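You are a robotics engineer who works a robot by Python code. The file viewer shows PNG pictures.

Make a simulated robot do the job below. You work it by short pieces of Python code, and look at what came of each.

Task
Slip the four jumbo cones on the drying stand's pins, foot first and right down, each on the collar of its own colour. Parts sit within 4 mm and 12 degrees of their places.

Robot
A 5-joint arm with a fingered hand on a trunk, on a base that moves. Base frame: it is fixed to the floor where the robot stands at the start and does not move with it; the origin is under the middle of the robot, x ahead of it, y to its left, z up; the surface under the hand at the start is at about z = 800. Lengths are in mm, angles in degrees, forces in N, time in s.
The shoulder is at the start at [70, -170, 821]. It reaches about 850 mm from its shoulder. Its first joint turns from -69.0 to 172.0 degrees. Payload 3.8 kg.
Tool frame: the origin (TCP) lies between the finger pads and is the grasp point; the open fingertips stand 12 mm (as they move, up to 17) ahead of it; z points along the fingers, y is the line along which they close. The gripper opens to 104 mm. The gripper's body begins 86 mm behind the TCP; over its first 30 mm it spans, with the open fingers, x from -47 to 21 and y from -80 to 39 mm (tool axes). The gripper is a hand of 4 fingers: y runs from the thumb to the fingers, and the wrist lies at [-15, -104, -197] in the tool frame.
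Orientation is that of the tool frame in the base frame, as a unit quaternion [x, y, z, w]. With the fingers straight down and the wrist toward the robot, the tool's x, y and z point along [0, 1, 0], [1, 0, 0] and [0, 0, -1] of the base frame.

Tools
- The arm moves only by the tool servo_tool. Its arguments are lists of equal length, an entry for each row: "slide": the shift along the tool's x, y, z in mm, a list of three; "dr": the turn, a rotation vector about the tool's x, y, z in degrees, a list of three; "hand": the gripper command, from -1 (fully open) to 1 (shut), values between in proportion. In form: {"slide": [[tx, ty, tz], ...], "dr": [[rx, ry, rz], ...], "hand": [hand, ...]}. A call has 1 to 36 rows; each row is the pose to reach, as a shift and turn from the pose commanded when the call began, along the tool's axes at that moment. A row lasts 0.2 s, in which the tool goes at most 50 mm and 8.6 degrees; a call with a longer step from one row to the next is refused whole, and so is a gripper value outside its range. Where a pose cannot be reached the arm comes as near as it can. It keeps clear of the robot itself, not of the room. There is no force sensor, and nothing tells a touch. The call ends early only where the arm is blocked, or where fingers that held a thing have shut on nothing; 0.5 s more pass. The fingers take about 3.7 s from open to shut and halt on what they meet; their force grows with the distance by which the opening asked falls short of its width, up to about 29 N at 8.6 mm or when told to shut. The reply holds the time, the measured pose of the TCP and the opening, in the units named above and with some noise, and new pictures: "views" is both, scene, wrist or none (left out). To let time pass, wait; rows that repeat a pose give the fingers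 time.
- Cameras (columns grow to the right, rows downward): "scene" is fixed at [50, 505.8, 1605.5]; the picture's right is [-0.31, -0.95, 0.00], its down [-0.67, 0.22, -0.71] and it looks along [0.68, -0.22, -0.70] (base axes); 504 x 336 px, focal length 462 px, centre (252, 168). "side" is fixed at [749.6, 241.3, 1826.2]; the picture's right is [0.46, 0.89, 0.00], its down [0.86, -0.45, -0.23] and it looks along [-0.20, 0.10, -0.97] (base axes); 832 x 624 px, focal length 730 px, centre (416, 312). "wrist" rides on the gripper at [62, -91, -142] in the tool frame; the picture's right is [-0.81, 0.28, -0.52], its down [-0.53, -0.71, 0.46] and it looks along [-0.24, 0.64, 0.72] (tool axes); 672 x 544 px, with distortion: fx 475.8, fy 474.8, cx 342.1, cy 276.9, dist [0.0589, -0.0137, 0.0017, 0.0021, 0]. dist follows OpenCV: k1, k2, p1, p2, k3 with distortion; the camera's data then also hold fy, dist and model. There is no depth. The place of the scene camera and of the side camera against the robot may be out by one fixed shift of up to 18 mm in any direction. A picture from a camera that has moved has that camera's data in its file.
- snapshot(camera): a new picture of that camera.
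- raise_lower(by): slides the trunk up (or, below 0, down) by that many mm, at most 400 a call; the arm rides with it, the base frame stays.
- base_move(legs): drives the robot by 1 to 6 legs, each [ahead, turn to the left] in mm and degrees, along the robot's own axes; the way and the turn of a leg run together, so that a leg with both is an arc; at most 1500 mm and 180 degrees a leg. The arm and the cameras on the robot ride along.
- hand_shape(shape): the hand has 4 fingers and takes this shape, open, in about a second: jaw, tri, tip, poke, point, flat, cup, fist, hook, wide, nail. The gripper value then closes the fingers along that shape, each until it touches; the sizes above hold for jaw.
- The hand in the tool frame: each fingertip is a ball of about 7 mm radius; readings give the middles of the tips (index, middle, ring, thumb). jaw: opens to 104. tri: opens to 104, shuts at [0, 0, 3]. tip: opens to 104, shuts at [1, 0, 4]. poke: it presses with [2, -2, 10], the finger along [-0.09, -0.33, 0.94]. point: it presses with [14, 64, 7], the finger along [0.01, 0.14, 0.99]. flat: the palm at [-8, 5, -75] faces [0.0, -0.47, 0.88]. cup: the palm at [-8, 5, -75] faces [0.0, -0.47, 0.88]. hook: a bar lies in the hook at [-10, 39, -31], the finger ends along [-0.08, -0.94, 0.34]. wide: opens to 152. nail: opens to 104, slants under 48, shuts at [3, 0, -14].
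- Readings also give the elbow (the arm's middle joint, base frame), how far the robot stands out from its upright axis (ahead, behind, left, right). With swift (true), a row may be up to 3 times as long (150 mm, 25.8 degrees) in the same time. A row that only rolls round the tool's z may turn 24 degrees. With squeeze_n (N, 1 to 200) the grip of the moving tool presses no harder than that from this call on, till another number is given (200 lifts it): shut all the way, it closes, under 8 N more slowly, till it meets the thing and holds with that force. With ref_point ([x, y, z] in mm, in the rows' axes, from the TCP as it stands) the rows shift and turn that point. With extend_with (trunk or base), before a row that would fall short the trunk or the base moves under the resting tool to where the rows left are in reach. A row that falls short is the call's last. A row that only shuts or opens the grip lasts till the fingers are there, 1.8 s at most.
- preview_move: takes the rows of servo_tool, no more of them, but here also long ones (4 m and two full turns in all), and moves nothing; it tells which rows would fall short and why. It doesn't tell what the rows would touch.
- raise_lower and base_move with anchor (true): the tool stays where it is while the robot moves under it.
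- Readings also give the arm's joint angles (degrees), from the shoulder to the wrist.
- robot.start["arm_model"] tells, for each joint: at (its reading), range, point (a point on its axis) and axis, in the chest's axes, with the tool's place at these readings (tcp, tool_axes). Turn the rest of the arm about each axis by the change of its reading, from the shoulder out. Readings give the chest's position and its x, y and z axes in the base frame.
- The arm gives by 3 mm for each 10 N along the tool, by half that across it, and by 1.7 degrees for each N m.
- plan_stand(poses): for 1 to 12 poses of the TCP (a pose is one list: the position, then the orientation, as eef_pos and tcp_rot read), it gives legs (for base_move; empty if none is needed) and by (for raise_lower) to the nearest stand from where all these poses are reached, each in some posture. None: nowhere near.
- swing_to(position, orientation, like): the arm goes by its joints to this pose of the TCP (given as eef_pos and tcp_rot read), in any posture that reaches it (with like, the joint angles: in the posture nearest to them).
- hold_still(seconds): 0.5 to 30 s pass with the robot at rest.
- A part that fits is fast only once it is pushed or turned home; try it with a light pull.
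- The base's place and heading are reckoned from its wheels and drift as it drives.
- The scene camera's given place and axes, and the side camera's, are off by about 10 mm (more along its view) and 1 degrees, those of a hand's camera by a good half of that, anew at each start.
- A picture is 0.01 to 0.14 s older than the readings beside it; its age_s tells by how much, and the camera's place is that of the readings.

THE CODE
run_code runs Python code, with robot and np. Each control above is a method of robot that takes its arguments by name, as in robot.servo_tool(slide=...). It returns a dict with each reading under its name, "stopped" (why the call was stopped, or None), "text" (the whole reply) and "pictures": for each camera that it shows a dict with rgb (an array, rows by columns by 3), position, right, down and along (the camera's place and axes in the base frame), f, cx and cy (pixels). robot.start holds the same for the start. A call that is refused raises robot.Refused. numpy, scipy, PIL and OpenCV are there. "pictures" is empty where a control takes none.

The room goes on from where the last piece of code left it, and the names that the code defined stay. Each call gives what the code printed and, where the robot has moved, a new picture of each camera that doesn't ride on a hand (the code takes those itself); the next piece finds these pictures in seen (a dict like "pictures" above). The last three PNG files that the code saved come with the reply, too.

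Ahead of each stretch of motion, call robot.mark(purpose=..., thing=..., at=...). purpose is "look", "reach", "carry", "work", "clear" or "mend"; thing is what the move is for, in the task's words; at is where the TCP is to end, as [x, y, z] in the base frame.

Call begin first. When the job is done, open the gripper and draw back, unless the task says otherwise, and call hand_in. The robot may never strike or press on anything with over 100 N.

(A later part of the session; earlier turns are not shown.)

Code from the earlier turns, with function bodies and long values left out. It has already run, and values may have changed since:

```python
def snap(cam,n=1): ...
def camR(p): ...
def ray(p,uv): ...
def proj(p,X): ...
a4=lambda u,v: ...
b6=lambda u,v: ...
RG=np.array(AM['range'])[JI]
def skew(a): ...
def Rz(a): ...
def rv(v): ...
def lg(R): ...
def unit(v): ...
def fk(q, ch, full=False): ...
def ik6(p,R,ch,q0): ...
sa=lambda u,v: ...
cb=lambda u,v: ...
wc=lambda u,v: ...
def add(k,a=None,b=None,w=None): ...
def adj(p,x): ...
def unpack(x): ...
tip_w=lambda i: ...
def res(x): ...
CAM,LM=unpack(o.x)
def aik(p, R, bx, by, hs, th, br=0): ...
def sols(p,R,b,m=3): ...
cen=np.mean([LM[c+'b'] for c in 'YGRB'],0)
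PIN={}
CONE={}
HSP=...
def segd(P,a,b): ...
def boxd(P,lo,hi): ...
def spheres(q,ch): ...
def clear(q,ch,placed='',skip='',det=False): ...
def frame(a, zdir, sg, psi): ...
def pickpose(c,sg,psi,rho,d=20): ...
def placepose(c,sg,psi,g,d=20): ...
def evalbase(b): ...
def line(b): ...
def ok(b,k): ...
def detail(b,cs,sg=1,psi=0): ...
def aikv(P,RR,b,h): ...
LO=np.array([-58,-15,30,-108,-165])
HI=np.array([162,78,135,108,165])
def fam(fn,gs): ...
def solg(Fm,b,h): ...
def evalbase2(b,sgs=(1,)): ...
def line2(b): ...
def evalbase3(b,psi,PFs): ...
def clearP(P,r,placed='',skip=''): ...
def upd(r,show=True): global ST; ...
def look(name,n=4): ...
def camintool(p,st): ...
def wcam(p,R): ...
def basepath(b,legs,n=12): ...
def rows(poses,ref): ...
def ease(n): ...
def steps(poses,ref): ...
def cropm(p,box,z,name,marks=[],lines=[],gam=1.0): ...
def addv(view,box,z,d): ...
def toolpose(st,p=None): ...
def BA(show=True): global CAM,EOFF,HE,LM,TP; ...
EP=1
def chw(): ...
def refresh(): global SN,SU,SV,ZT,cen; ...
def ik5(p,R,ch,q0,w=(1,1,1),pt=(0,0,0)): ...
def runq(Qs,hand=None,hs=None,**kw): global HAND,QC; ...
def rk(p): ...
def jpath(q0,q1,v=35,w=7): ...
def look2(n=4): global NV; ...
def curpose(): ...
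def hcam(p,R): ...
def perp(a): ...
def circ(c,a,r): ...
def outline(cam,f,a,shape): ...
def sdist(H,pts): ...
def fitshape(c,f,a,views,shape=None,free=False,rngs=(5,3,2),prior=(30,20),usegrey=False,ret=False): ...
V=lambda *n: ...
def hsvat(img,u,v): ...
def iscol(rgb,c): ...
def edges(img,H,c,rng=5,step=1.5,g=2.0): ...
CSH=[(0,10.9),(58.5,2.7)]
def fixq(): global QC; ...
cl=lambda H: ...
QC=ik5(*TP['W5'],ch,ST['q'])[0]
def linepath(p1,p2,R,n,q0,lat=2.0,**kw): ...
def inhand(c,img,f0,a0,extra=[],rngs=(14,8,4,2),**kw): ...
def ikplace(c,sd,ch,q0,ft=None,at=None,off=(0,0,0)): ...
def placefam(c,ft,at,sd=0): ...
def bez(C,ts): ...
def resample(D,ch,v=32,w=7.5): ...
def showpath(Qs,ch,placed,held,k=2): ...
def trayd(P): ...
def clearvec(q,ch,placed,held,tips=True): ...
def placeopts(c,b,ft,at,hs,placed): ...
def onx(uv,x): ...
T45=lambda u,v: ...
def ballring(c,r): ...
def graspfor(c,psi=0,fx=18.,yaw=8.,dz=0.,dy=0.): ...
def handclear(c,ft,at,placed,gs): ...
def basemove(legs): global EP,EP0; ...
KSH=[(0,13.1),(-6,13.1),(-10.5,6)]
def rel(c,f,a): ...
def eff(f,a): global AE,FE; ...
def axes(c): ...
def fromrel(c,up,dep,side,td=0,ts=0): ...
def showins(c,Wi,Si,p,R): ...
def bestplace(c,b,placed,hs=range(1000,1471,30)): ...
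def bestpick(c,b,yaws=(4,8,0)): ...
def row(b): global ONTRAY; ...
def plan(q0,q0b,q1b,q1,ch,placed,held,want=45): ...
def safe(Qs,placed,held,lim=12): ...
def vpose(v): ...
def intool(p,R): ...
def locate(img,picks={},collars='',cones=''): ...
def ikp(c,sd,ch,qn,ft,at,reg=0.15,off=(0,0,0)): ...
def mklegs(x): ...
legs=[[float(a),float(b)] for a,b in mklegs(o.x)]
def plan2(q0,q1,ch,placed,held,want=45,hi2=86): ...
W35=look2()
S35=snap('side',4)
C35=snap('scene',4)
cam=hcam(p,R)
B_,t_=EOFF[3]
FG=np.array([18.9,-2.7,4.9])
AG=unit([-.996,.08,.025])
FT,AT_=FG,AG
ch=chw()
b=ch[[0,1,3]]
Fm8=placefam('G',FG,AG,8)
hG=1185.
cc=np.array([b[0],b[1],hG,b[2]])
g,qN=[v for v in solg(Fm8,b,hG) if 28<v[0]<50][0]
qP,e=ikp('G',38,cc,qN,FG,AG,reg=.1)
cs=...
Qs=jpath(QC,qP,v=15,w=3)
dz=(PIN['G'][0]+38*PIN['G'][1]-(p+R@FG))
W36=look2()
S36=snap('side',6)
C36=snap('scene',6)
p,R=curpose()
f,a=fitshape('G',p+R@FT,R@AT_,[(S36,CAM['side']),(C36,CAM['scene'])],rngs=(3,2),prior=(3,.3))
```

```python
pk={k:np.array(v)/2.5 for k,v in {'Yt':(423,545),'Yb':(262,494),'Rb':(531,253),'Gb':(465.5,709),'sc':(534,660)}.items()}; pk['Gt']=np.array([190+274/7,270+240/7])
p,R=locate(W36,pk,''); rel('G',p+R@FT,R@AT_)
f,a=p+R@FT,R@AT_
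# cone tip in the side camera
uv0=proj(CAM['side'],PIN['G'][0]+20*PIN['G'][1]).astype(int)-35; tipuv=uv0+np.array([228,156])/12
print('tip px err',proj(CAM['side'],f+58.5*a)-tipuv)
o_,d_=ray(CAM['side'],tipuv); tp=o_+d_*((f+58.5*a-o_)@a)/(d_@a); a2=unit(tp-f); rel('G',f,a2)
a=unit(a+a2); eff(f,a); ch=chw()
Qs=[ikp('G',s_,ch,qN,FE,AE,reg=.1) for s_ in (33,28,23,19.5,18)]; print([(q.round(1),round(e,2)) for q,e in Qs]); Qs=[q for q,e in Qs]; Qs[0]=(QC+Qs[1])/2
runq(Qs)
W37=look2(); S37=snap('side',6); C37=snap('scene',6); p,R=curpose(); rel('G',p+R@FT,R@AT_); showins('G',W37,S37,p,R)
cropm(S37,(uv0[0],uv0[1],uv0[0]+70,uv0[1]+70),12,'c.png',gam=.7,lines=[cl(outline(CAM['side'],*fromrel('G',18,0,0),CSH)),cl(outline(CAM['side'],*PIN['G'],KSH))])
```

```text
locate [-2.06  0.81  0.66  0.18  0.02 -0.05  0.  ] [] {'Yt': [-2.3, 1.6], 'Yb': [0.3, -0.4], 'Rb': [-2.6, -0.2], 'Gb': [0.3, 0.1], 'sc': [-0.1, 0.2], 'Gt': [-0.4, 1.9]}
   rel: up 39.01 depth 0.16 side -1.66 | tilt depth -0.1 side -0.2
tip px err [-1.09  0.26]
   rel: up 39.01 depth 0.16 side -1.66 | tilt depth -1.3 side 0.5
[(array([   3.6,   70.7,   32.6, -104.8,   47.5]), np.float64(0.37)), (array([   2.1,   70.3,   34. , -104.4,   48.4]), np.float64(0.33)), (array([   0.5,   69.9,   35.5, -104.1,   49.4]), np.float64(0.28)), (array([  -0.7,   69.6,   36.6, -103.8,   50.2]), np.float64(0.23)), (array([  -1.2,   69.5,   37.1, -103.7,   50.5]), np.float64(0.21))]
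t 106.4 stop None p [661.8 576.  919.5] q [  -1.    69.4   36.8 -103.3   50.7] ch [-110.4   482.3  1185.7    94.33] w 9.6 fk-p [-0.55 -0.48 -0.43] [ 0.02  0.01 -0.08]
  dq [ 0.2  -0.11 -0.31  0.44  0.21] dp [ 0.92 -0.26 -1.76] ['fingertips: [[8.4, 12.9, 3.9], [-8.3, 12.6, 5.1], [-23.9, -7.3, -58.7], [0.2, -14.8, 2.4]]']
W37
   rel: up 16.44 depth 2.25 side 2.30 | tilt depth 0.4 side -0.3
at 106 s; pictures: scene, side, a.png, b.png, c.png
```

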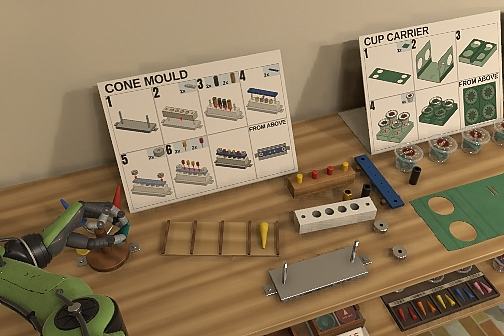

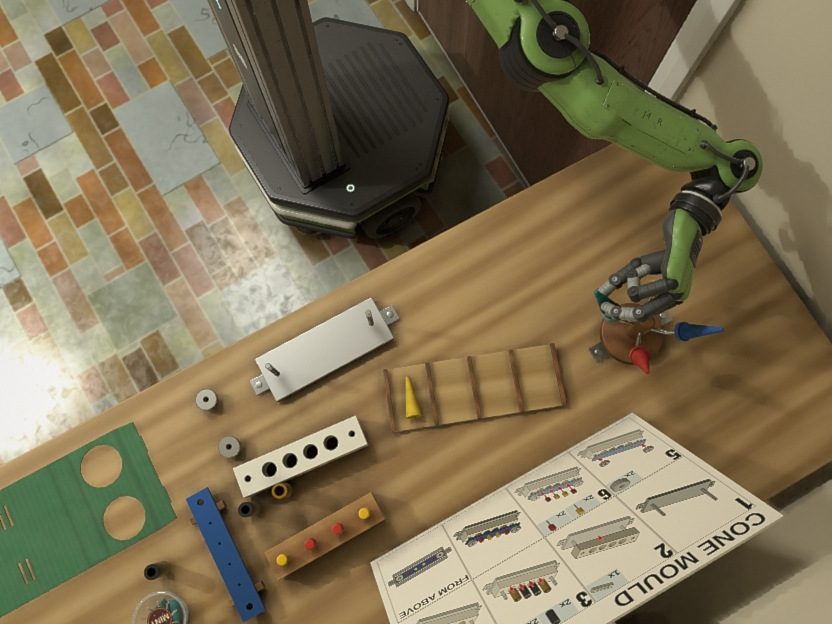

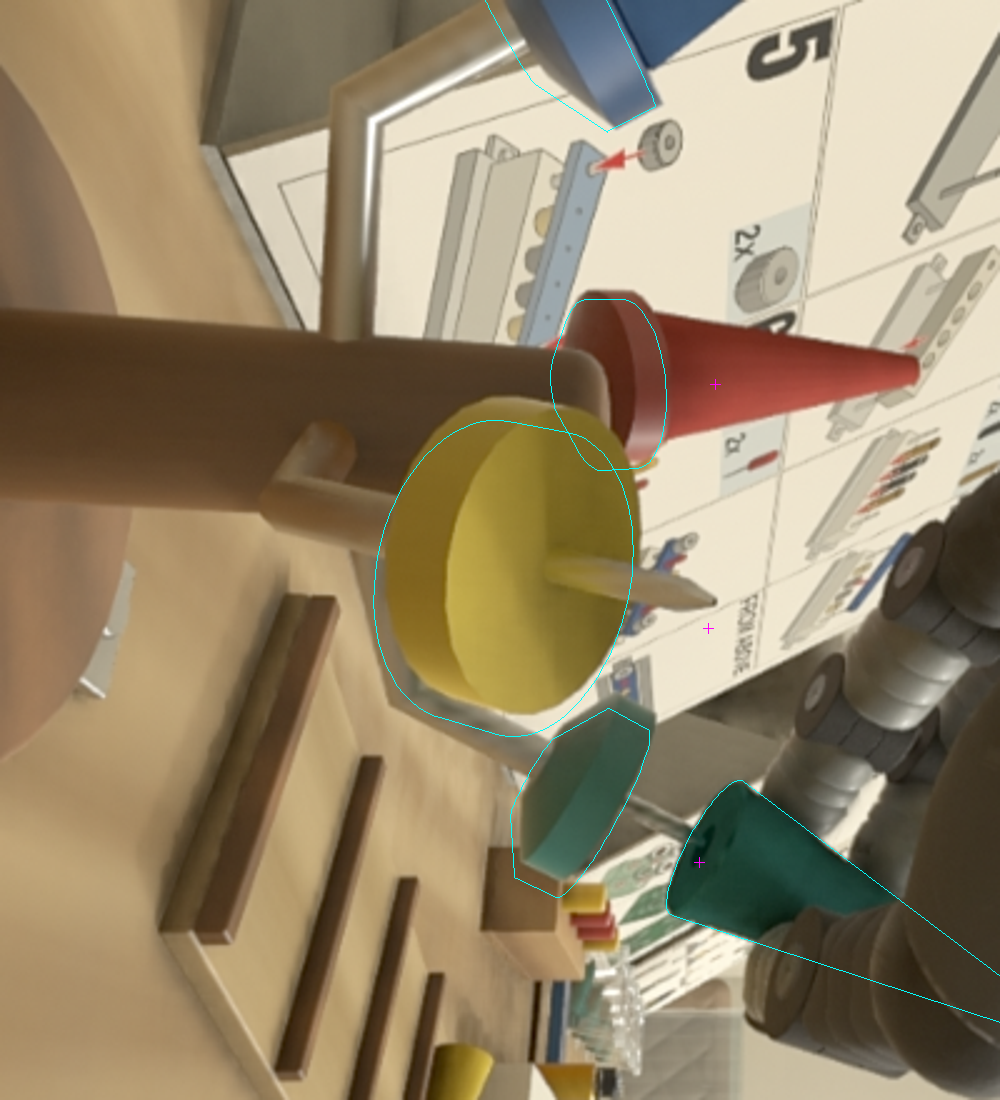

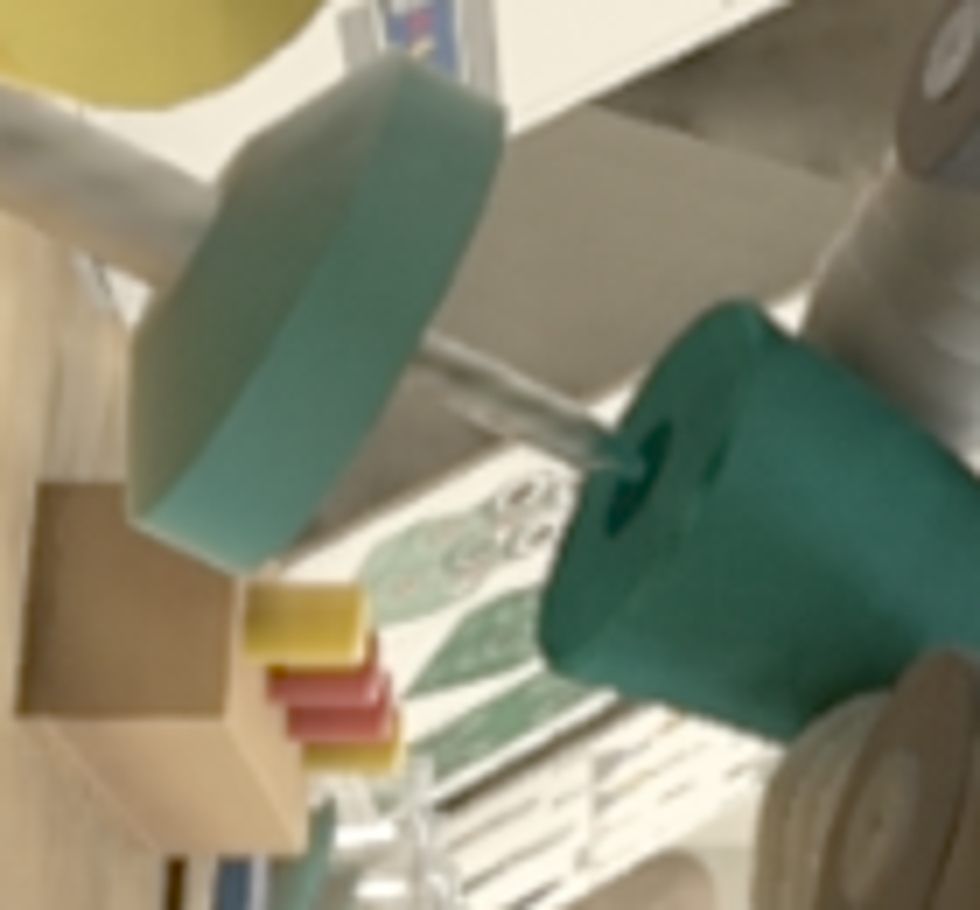

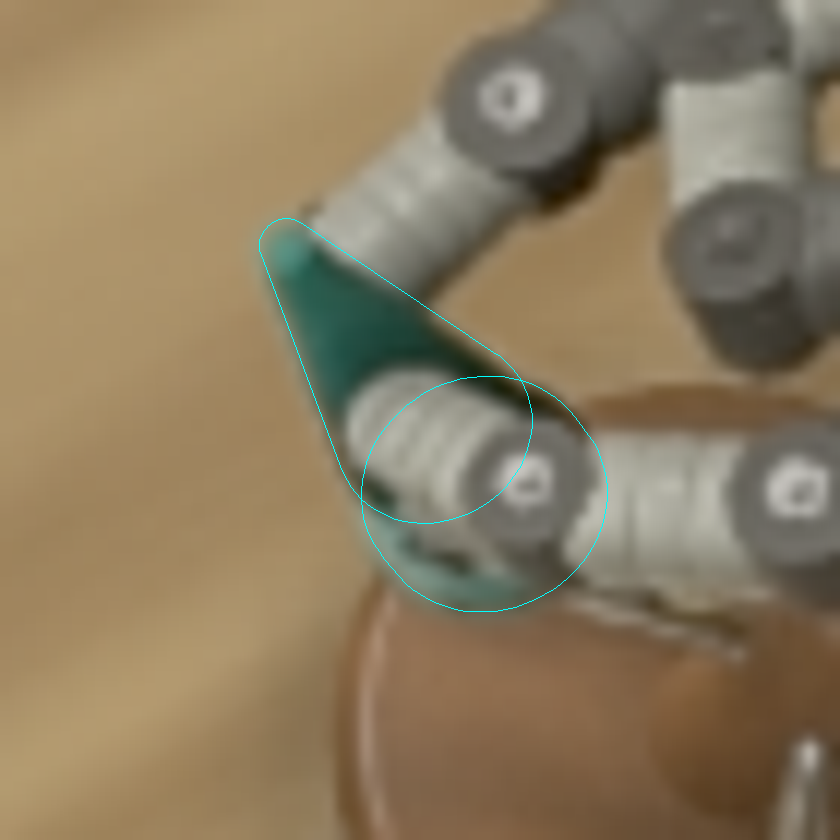

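```python
f,a=fromrel('G',16.8,.7,.3,.2,0); eff(f,a); ch=chw()
Qs=[ikp('G',s_,ch,qN,FE,AE,reg=.1) for s_ in (15,13,11,8.5,6,3.5,1.5,0.2)]; print([(q.round(1).tolist(),round(e,2)) for q,e in Qs][::3]); Qs=[q for q,e in Qs]
intool(*fk(Qs[-1],ch))
runq(Qs)
W38=look2(); S38=snap('side',6); C38=snap('scene',6); p,R=curpose(); rel('G',p+R@FT,R@AT_); showins('G',W38,S38,p,R)
cropm(S38,(uv0[0],uv0[1],uv0[0]+70,uv0[1]+70),12,'c.png',gam=.7,lines=[cl(outline(CAM['side'],*PIN['G'],CSH)),cl(outline(CAM['side'],*PIN['G'],KSH))])
```

```text
[([-2.8, 69.3, 38.8, -104.1, 51.3], np.float64(0.13)), ([-5.5, 68.9, 41.3, -103.6, 53.0], np.float64(0.04)), ([-8.8, 68.6, 44.3, -103.1, 55.1], np.float64(0.34))]
Yt [ 31. -17. -71.]  Gt [ 4. -3.  6.]  Bt [ 66.  58. -72.]  post [ 49.  21. -27.]  Rcone [ 10. 102.   5.]  Bcone [ 47.  83. -99.]  Gcone [-37.   0.   6.]  
t 108.3 stop None p [665.2 582.9 906.2] q [  -9.4   68.6   44.7 -102.6   55.6] ch [-110.5   482.1  1185.7    94.32] w 9.6 fk-p [ 0.94 -0.69  0.31] [-0.2  -0.09 -0.1 ]
  dq [ 0.03  0.05 -0.19  0.34  0.11] dp [ 1.35 -0.3   0.11] ['fingertips: [[8.4, 12.9, 3.9], [-8.3, 12.6, 5.1], [-23.9, -7.3, -58.7], [0.2, -14.8, 2.4]]']
W38
   rel: up 1.34 depth 1.41 side 2.18 | tilt depth 0.6 side -0.3
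at 108 s; pictures: scene, side, a.png, b.png, c.png
```

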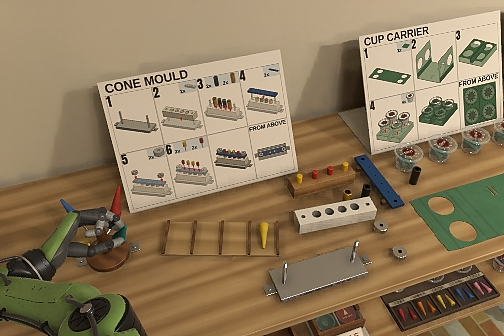

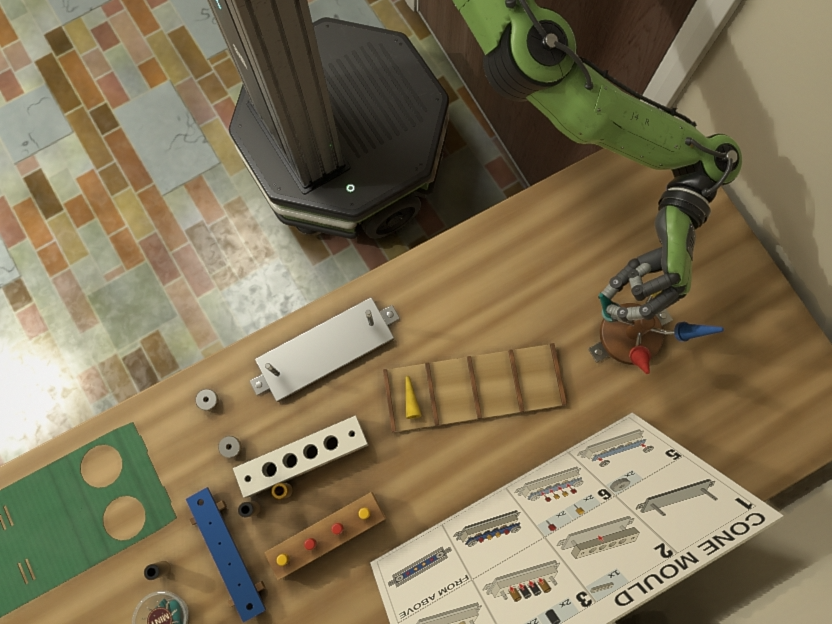

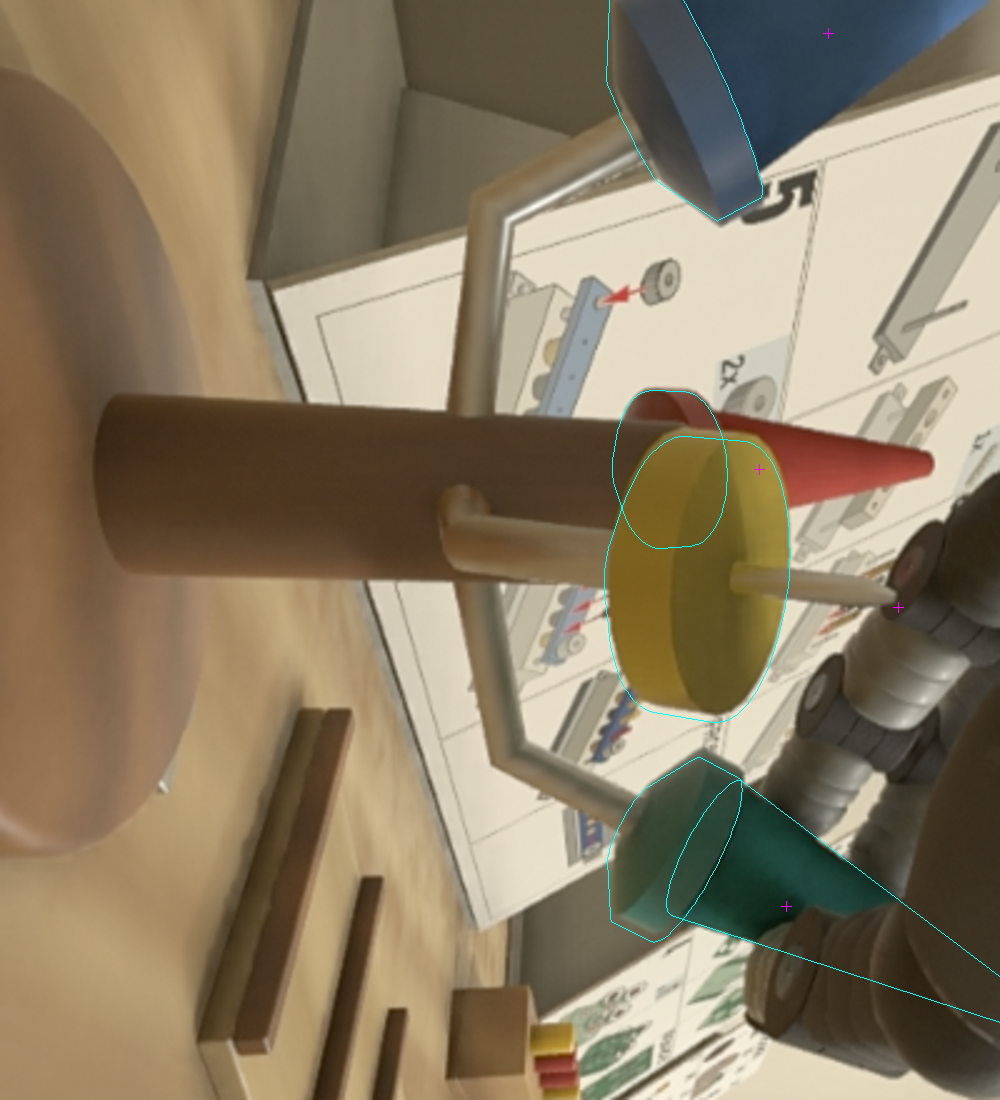

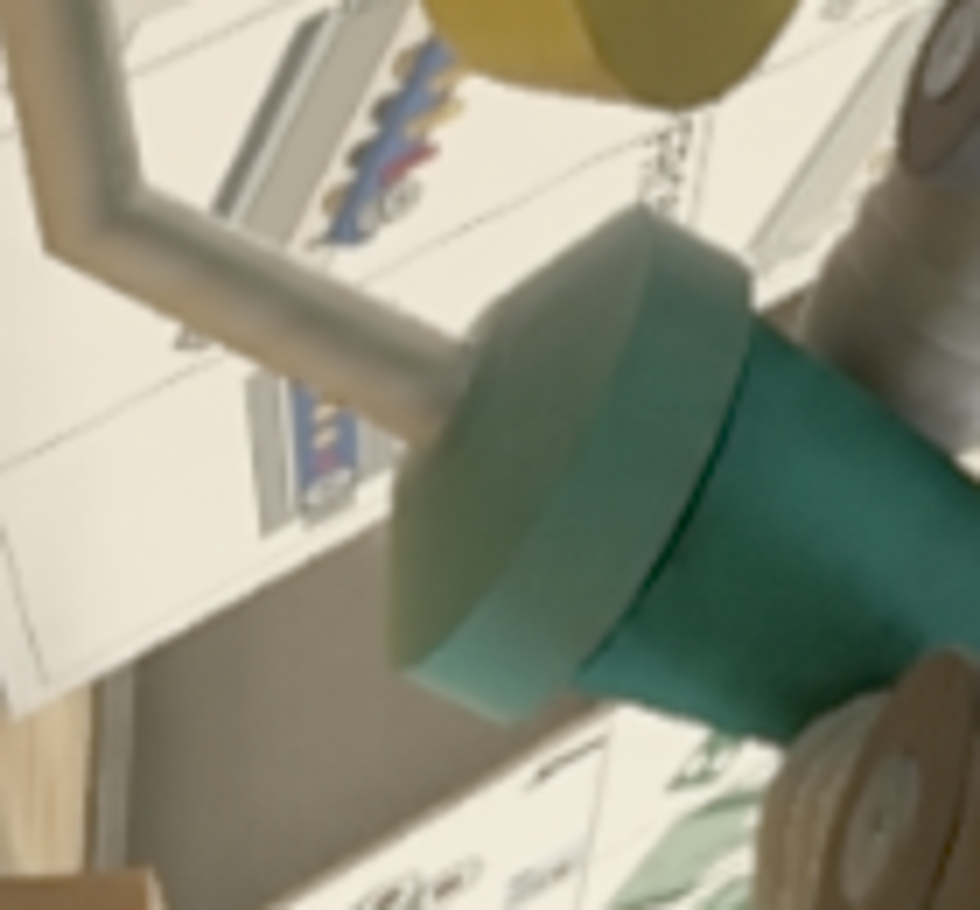

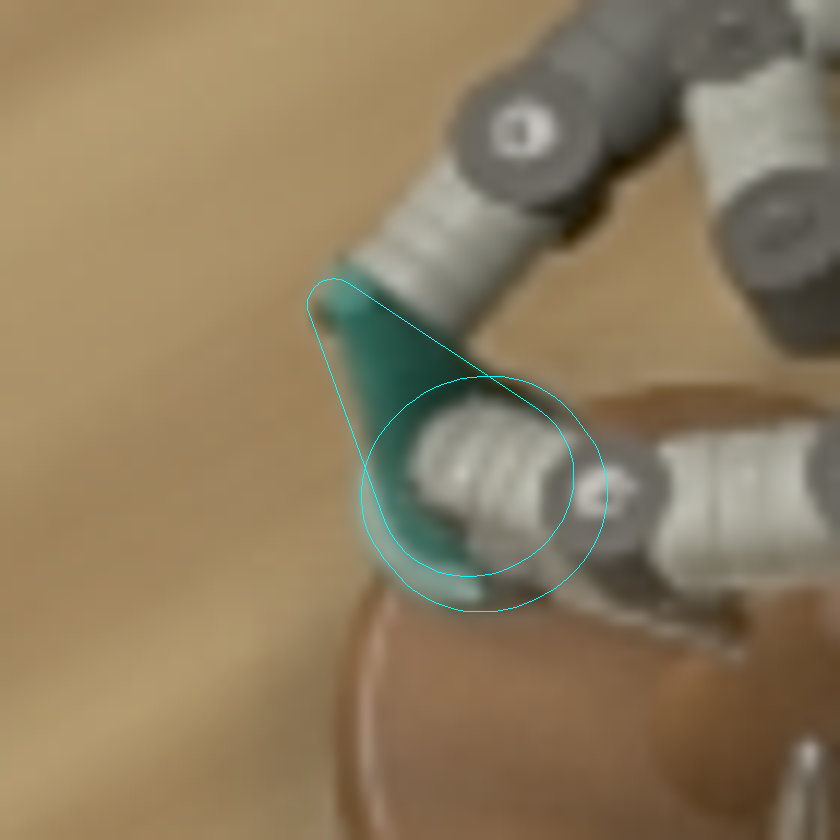

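```python
import inspect
W=look2(); print(type(W))
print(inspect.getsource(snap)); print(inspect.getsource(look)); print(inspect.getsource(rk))
```

```text
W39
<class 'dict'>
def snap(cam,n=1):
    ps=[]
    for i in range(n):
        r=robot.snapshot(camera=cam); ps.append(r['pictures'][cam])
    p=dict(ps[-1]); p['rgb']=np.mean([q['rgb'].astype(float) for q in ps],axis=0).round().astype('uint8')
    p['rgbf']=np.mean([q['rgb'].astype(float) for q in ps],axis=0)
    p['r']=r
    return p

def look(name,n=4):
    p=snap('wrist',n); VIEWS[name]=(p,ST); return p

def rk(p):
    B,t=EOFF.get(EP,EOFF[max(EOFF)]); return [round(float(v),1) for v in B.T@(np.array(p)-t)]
at 108 s; pictures: none, as the robot has not moved
```

```python
S=snap('side',4); C=snap('scene',4)
p,R=curpose(); cam=hcam(p,R)
```

```text
at 108 s; pictures: none, as the robot has not moved
```

```python
f,a=fitshape('G',*PIN['G'],[(W,cam),(S,CAM['side']),(C,CAM['scene'])]); rel('G',f,a)
showins('G',W,S,p,R)
print(chw(), ST['q'], QC)
pp,RR=fk(QC,chw()); v=pp+RR@FE-PIN['G'][0]; print('cmd s',v@PIN['G'][1], v)
```

```text
G f [677.04 580.3  885.56] a [-0.343, -0.323, 0.882] az -136.8 el 61.9  n [78, 31, 25] med 0.33 sd [0.12 0.21 0.07 0.41 0.23]
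   rel: up -0.70 depth 1.31 side 1.63 | tilt depth -1.9 side 1.4
[-105.68  482.08 1185.7    93.99] [  -9.4   68.6   44.7 -102.6   55.6] [  -9.43   68.55   44.89 -102.94   55.49]
cmd s 0.23692023698826484 [-0.02 -0.22  0.17]
at 108 s; pictures: c.png, a.png, b.png
```

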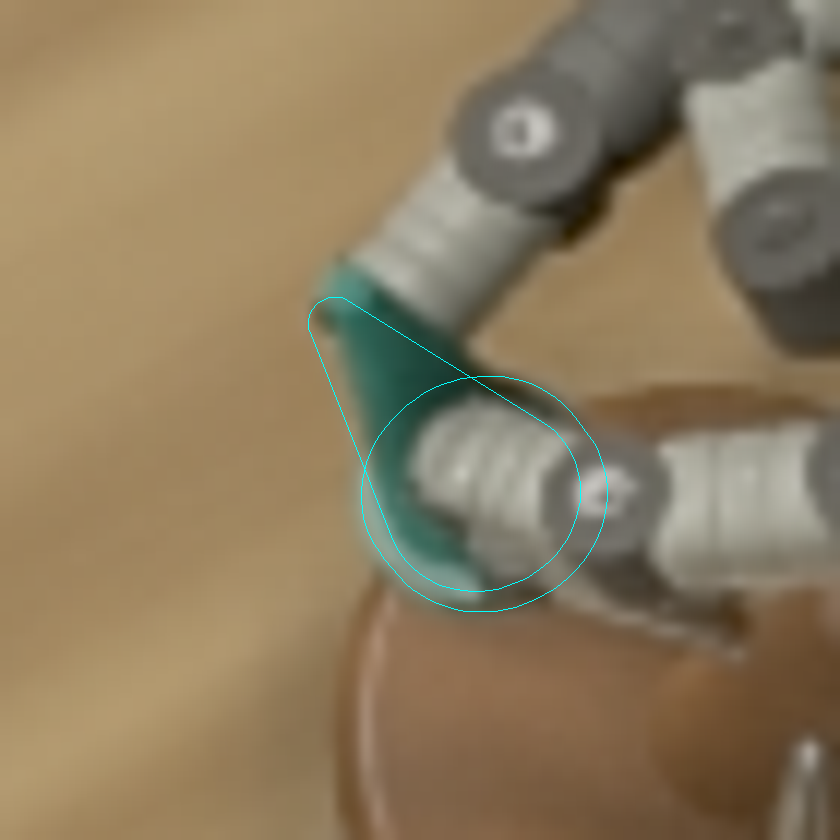

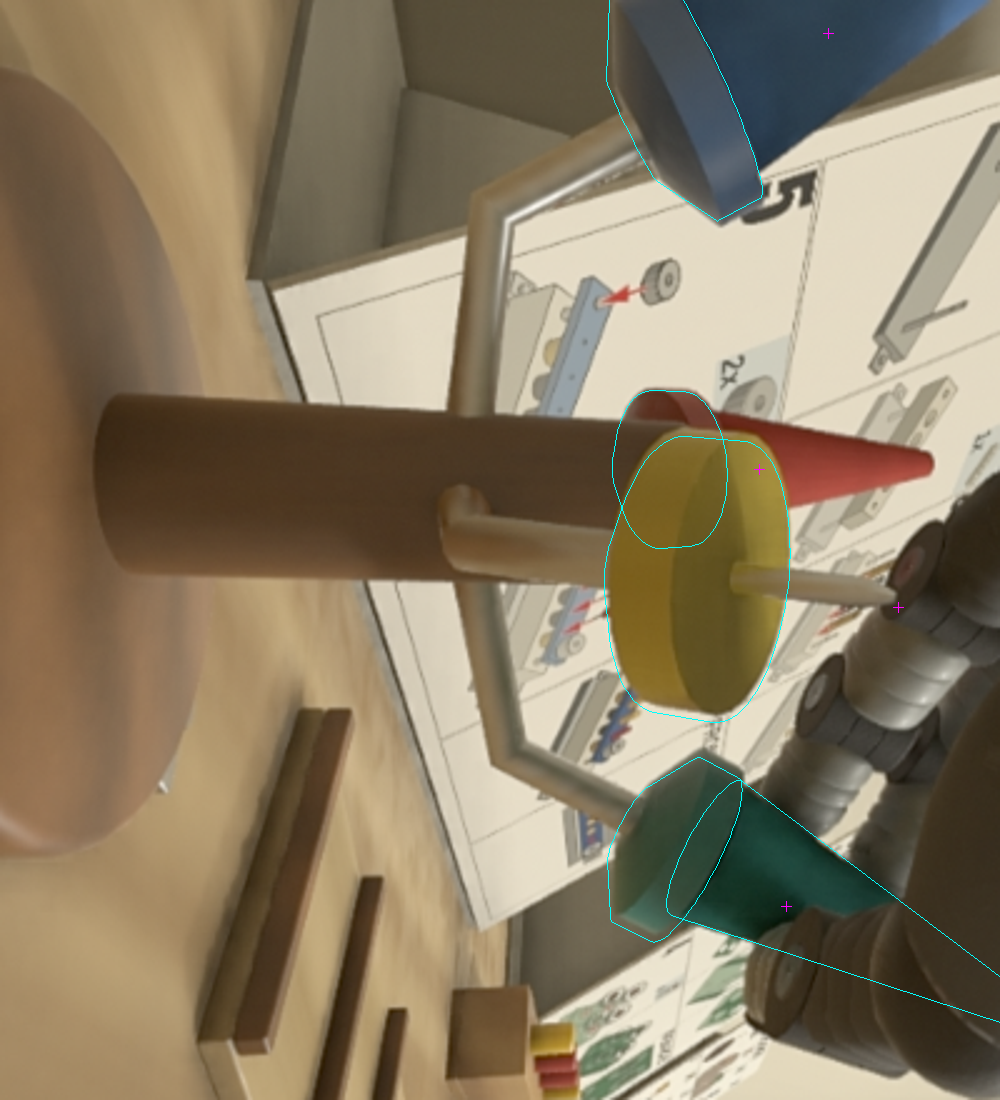

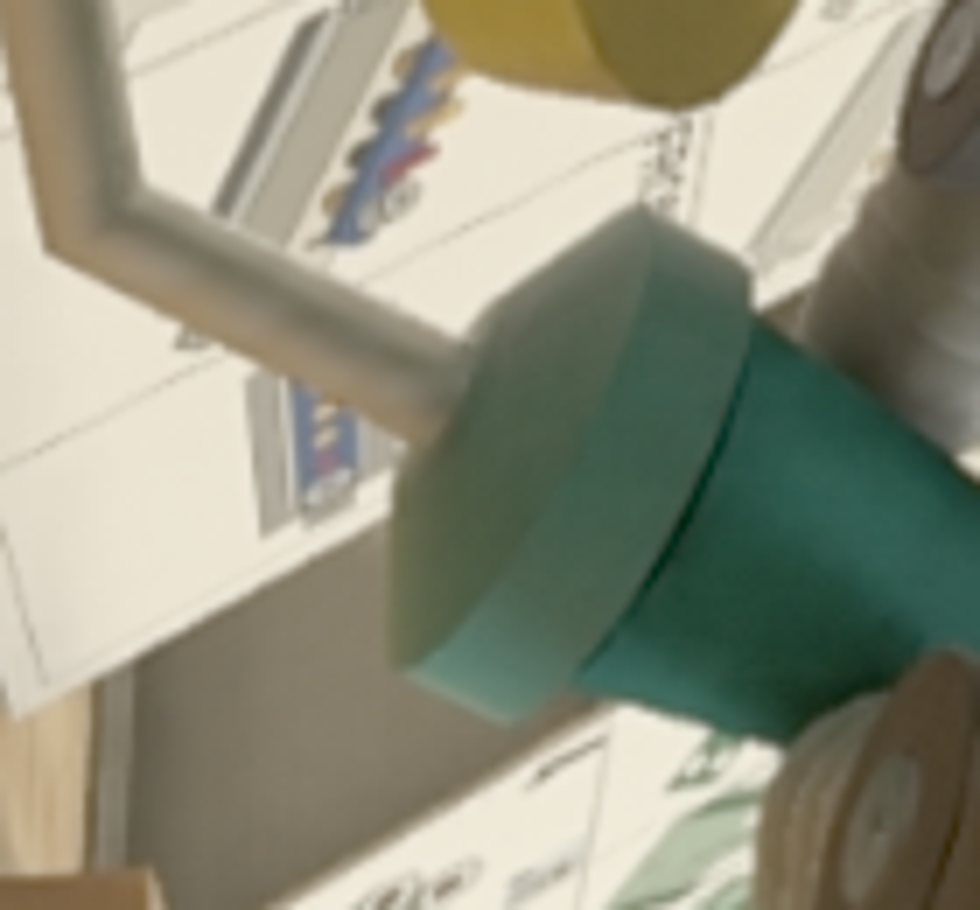

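```python
ch=chw()
qd=ikp('G',-1.1,ch,qN,FE,AE,reg=.1)[0]; print(qd-QC)
QR=[ikp('G',s,ch,qN,FE,AE,reg=.1)[0] for s in (4,14,28,44,58,68)]
for q in QR: print(q,fk(q,ch)[0],{k:round(v) for k,v in clearvec(q,ch,'RB',False,False).items() if v<55})
```

```text
[-0.67 -0.05  0.64  0.1   0.43]
[  -7.62   68.72   43.25 -103.29   54.33] [669.   576.6  909.72] {'wall': 40, 'post': 31, 'Y': 24, 'G': 19, 'R': 36, 'B': 47}
[  -3.24   69.28   39.18 -104.02   51.59] [665.91 572.83 918.43] {'wall': 38, 'post': 42, 'Y': 29, 'G': 25, 'R': 42, 'B': 51}
[   1.64   70.29   34.59 -104.97   48.49] [661.5  567.49 930.6 ] {'wall': 40, 'Y': 39, 'G': 34, 'R': 49}
[   5.95   71.63   30.53 -106.11   45.63] [656.36 561.38 944.47] {'wall': 44, 'Y': 52, 'G': 46}
[   8.99   72.88   27.71 -107.17   43.49] [651.79 556.05 956.59] {'wall': 48}
[  10.85   73.81   26.01 -107.97   42.09] [648.51 552.25 965.23] {'wall': 53}
at 108 s; pictures: none, as the robot has not moved
```

```python
robot.mark(purpose='carry',thing='green cone',at=rk(fk(qd,ch)[0]))
runq([qd],hand=1,squeeze_n=2)
robot.mark(purpose='clear',thing='green cone',at=rk(fk(QR[-1],ch)[0]))
runq([qd]+QR,hand=0.35)
W=look2(); S=snap('side',4); C=snap('scene',4)
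p,R=curpose(); cam=hcam(p,R)
f,a=fitshape('G',*PIN['G'],[(W,cam),(S,CAM['side']),(C,CAM['scene'])]); rel('G',f,a)
f,a=fitshape('G',*PIN['G'],[(S,CAM['side']),(C,CAM['scene'])]); rel('G',f,a)
cropm(W,(0,0,672,544),1.6,'a.png',gam=.7,lines=[cl(outline(cam,*PIN[k],CSH)) for k in 'RGB'])
uv=proj(CAM['side'],np.r_[cen[:2],890]).astype(int)
cropm(S,(uv[0]-80,uv[1]-80,uv[0]+80,uv[1]+80),6,'b.png',gam=.7,lines=[cl(outline(CAM['side'],*PIN[k],CSH)) for k in 'RGB'])
```

```text
t 108.8 stop None p [664.9 582.4 906.2] q [ -10.1   68.5   45.4 -102.7   56.3] ch [-110.6   482.   1185.7    94.32] w 9.5 fk-p [ 0.76  0.11 -1.25] [-0.14 -0.02 -0.01]
  dq [ 0.   -0.01 -0.13  0.14  0.38] dp [ 0.59 -0.49 -0.31] ['fingertips: [[8.4, 12.9, 3.9], [-8.3, 12.6, 5.1], [-23.9, -7.3, -58.7], [-0.6, -14.8, 2.6]]']
t 111.9 stop None p [643.  557.  965.5] q [  10.8   73.7   25.7 -107.5   42.3] ch [-111.7   481.9  1186.1    94.33] w 32.8 fk-p [-0.05 -1.72 -1.56] [ 0.01 -0.    0.01]
  dq [-0.05 -0.11 -0.31  0.47  0.21] dp [ 0.74 -1.3  -1.61] ['fingertips: [[9.2, 23.6, 3.0], [-9.3, 23.8, 3.7], [-24.6, -7.2, -55.8], [0.7, -25.1, 3.3]]']
W40
G f [676.04 578.51 885.52] a [-0.352, -0.327, 0.877] az -137.2 el 61.3  n [240, 16, 11] med 0.15 sd [0.04 0.35 0.1  0.33 0.3 ]
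   rel: up 0.25 depth 2.12 side 1.09 | tilt depth -2.0 side -0.1
G f [677.29 583.28 877.92] a [-0.406, -0.36, 0.84] az -138.4 el 57.2  n [17, 23] med 0.13 sd [0.84 0.34 0.91 0.97 0.69]
   rel: up -8.48 depth 0.40 side -0.60 | tilt depth 0.1 side -3.7
at 112 s; pictures: scene, side, a.png, b.png
```

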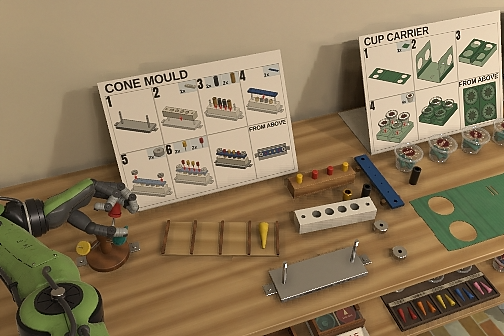

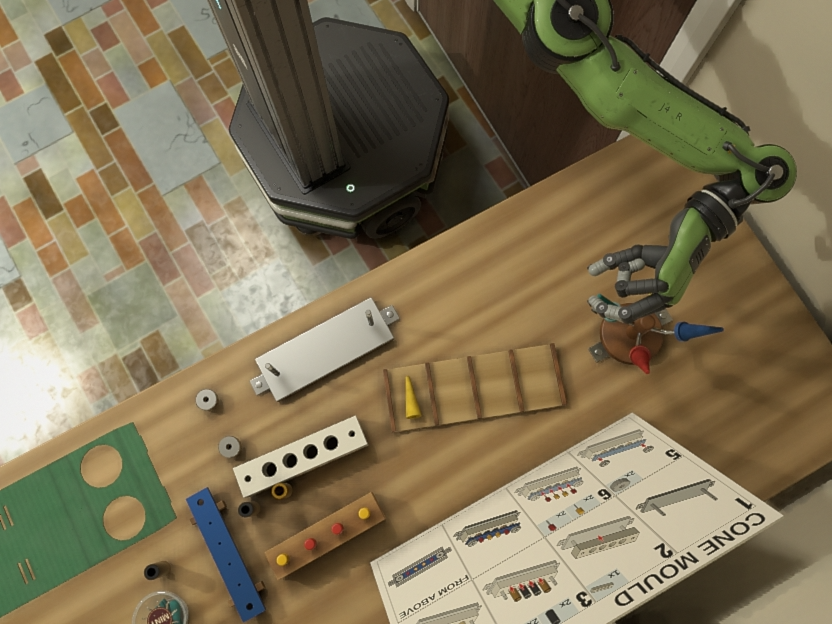

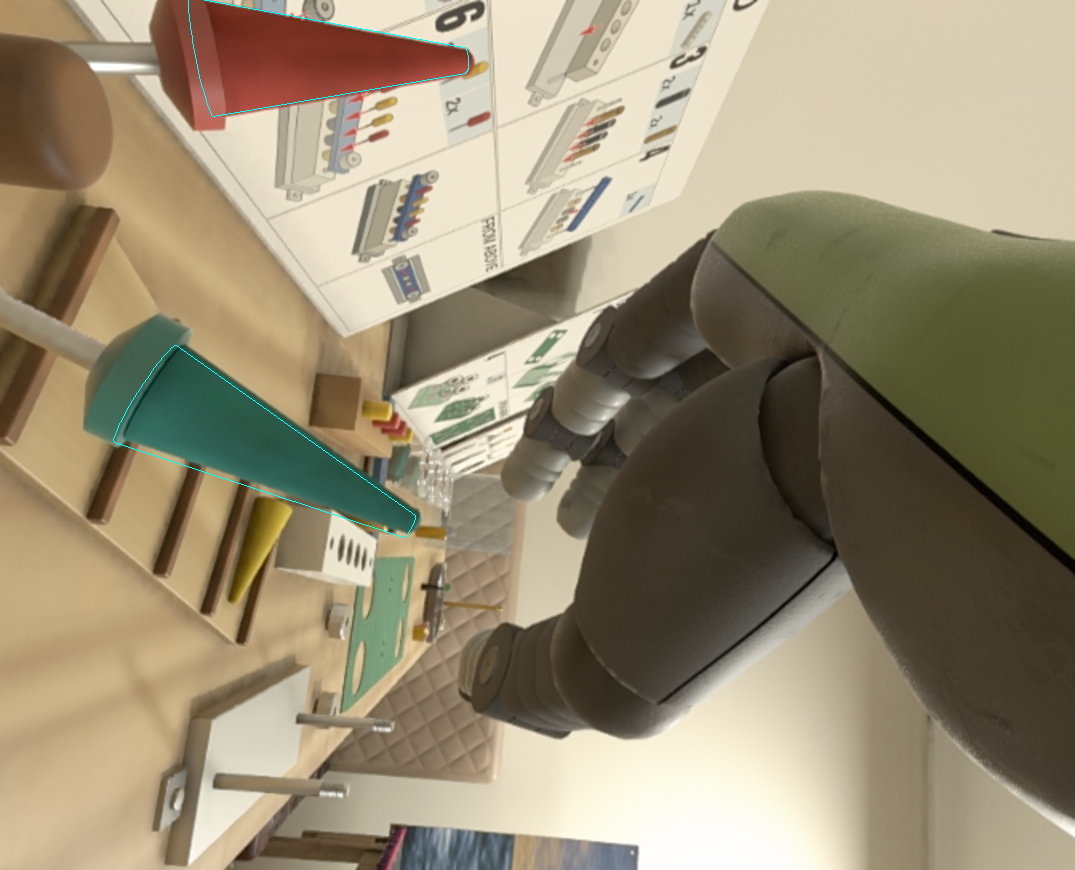

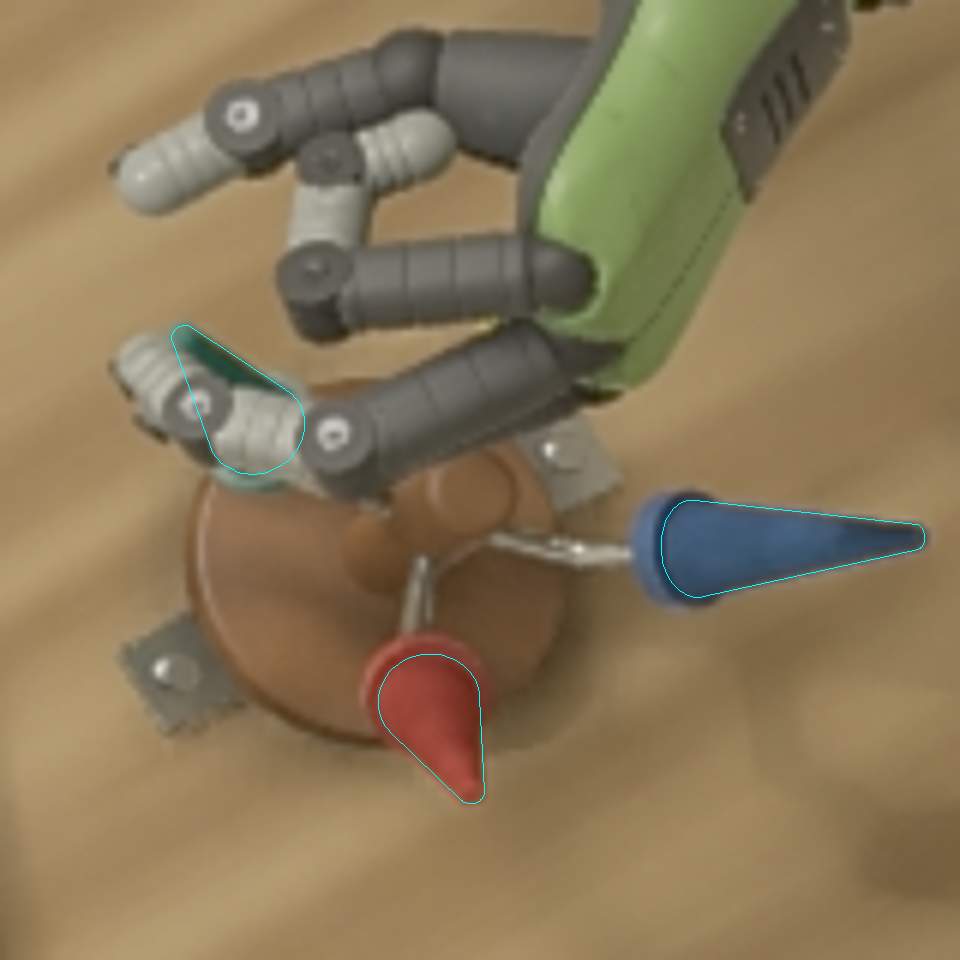

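```python
cropm(W,(40,180,160,300),8,'a.png',gam=.55)
cropm(W,(80,0,200,100),8,'b.png',gam=.6)
print(chw(),QC)
print(HSP, LO,HI,RG)
```

```text
[-105.81  481.88 1185.78   93.99] [  10.85   73.81   26.01 -107.97   42.09]
[[   0.  -28.  -25.   12.]
 [   0.  -42.  -50.   15.]
 [  -3.  -50.  -80.   22.]
 [   5.   35.  -25.   11.]
 [ -11.   35.  -25.   11.]
 [ -30.   30.  -25.   12.]
 [   5.   35.  -55.   12.]
 [ -32.   35.  -55.   12.]
 [   3.   20.  -88.   18.]
 [ -30.   20.  -88.   18.]
 [   0.  -20. -112.   22.]
 [ -27.  -20. -112.   22.]
 [   0.  -55. -125.   24.]
 [ -25.  -55. -125.   24.]
 [ -15.  -72. -155.   33.]
 [  59.  -99. -151.   21.]
 [ -15. -104. -197.   42.]] [ -58  -15   28 -108 -165] [162  78 135 108 165] [[ -66.  170.]
 [ -23.  147.]
 [   2.  144.]
 [-115.  115.]
 [-172.  172.]]
at 112 s; pictures: a.png, b.png
```

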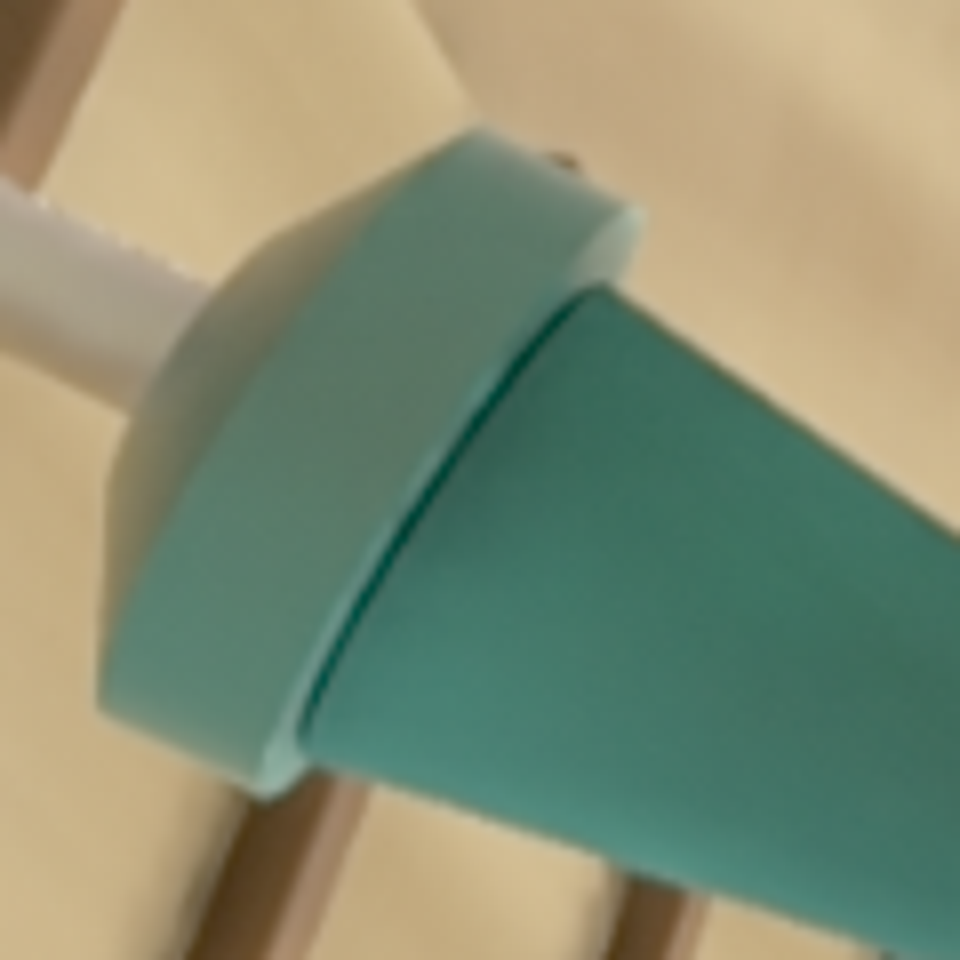

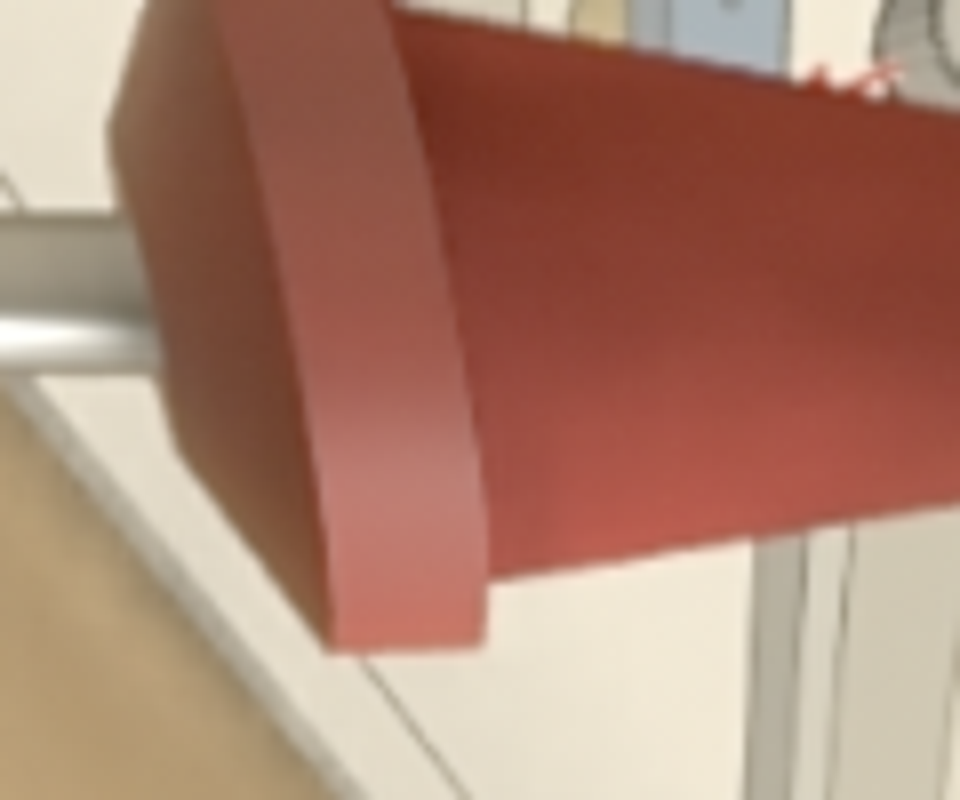

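```python
print(CONE['Y'], FT, AT_)
print({k:v for k,v in ST.items() if k not in ('r',)}.keys())
FTn=np.array([19.3,-3.2,4.2]); ATn=unit([-.99,.1,.04])
for hd in (45,47,48,49,50,51,53,56):
    b=(-107,482,hd)
    print(hd,[ (y,bestpick('Y',b,yaws=(y,))) for y in (0,3,6,9)])
for hd in (48,50,55,60):
    placeopts('Y',(-107,482,hd),FTn,ATn,range(1000,1400,50),'RBG')
```

```text
(array([668.01, 280.88, 819.36]), array([-0.94,  0.31, -0.15])) [18.9 -2.7  4.9] [-1.    0.08  0.03]
dict_keys(['p', 'R', 'q', 'w', 'tips', 'ch'])
45 [(0, None), (3, None), (6, None), (9, None)]
47 [(0, (0, 1197, [38, 49, 39, -101, 119])), (3, None), (6, None), (9, None)]
48 [(0, (0, 1219, [39, 49, 34, -96, 120])), (3, (3, 1195, [40, 50, 36, -101, 121])), (6, None), (9, None)]
49 [(0, (0, 1234, [39, 49, 29, -93, 120])), (3, (3, 1214, [40, 50, 31, -97, 122])), (6, (6, 1189, [42, 51, 33, -102, 122])), (9, None)]
50 [(0, None), (3, None), (6, None), (9, (9, 1180, [43, 52, 30, -103, 124]))]
51 [(0, None), (3, None), (6, None), (9, None)]
53 [(0, None), (3, None), (6, None), (9, None)]
56 [(0, None), (3, None), (6, None), (9, None)]
Y [-107  482   48] 1000 g -136 [ 16.  44. 100. -20. -74.] cam [552. 543. 819.] {'table': -7, 'G': 36}
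Y [-107  482   48] 1050 g -133 [ 12.  42.  96. -12. -75.] cam [555. 537. 823.] {'table': -3, 'G': 35}
Y [-107  482   48] 1100 g -131 [ 10.  39.  89.  -4. -78.] cam [557. 533. 825.] {'table': -1, 'post': 50, 'G': 34}
Y [-107  482   48] 1150 g -131 [ 10.  35.  82.   4. -82.] cam [558. 532. 826.] {'table': 0, 'post': 50, 'G': 34}
Y [-107  482   48] 1200 g -131 [ 11.  31.  72.  13. -86.] cam [558. 533. 826.] {'table': 0, 'post': 50, 'G': 34}
Y [-107  482   48] 1250 g -132 [ 14.  27.  59.  23. -91.] cam [556. 535. 824.] {'table': -2, 'G': 34}
Y [-107  482   48] 1300 g -134 [ 21.  23.  38.  38. -95.] cam [553. 540. 821.] {'table': -5, 'G': 35}
Y [-107  482   50] 1000 g -132 [ 11.  52. 101. -18. -66.] cam [557. 535. 824.] {'table': -1, 'G': 34}
Y [-107  482   50] 1050 g -129 [  8.  49.  96. -10. -68.] cam [561. 529. 829.] {'table': 3, 'post': 49, 'G': 33}
Y [-107  482   50] 1100 g -128 [  7.  45.  90.  -3. -72.] cam [563. 526. 831.] {'table': 5, 'post': 48, 'G': 32}
Y [-107  482   50] 1150 g -127 [  7.  40.  83.   5. -77.] cam [563. 525. 831.] {'table': 5, 'post': 48, 'G': 32}
Y [-107  482   50] 1200 g -128 [  8.  35.  73.  13. -82.] cam [562. 527. 830.] {'table': 4, 'post': 49, 'G': 32}
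Y [-107  482   50] 1250 g -129 [ 11.  30.  61.  23. -87.] cam [560. 529. 828.] {'table': 2, 'post': 49, 'G': 33}
Y [-107  482   50] 1300 g -132 [ 18.  26.  41.  36. -92.] cam [557. 534. 825.] {'table': -1, 'post': 50, 'G': 34}
Y [-107  482   55] 1100 g -111 [ -7.  67.  87.  12. -50.] cam [594. 497. 855.] {'table': 31, 'post': 42, 'G': 17}
Y [-107  482   55] 1150 g -116 [ -3.  56.  82.  12. -61.] cam [584. 504. 848.] {'table': 24, 'post': 44, 'G': 22}
Y [-107  482   55] 1200 g -119 [ -0.  47.  75.  17. -69.] cam [578. 509. 843.] {'table': 19, 'post': 45, 'G': 25}
Y [-107  482   55] 1250 g -122 [  4.  40.  63.  24. -77.] cam [573. 515. 839.] {'table': 14, 'post': 46, 'G': 28}
Y [-107  482   55] 1300 g -125 [ 11.  33.  47.  35. -84.] cam [567. 521. 834.] {'table': 9, 'post': 47, 'G': 30}
Y [-107  482   60] 1150 g -97 [-15.  72.  73.  33. -44.] cam [626. 482. 875.] {'tray': 47, 'post': 36, 'G': 4}
Y [-107  482   60] 1200 g -106 [-10.  60.  71.  28. -56.] cam [605. 491. 862.] {'table': 39, 'post': 40, 'G': 12}
Y [-107  482   60] 1250 g -112 [ -4.  49.  63.  29. -66.] cam [591. 499. 853.] {'table': 29, 'post': 42, 'G': 18}
Y [-107  482   60] 1300 g -118 [  4.  41.  49.  37. -76.] cam [580. 507. 845.] {'table': 21, 'post': 44, 'G': 24}
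at 112 s; pictures: none, as the robot has not moved
```

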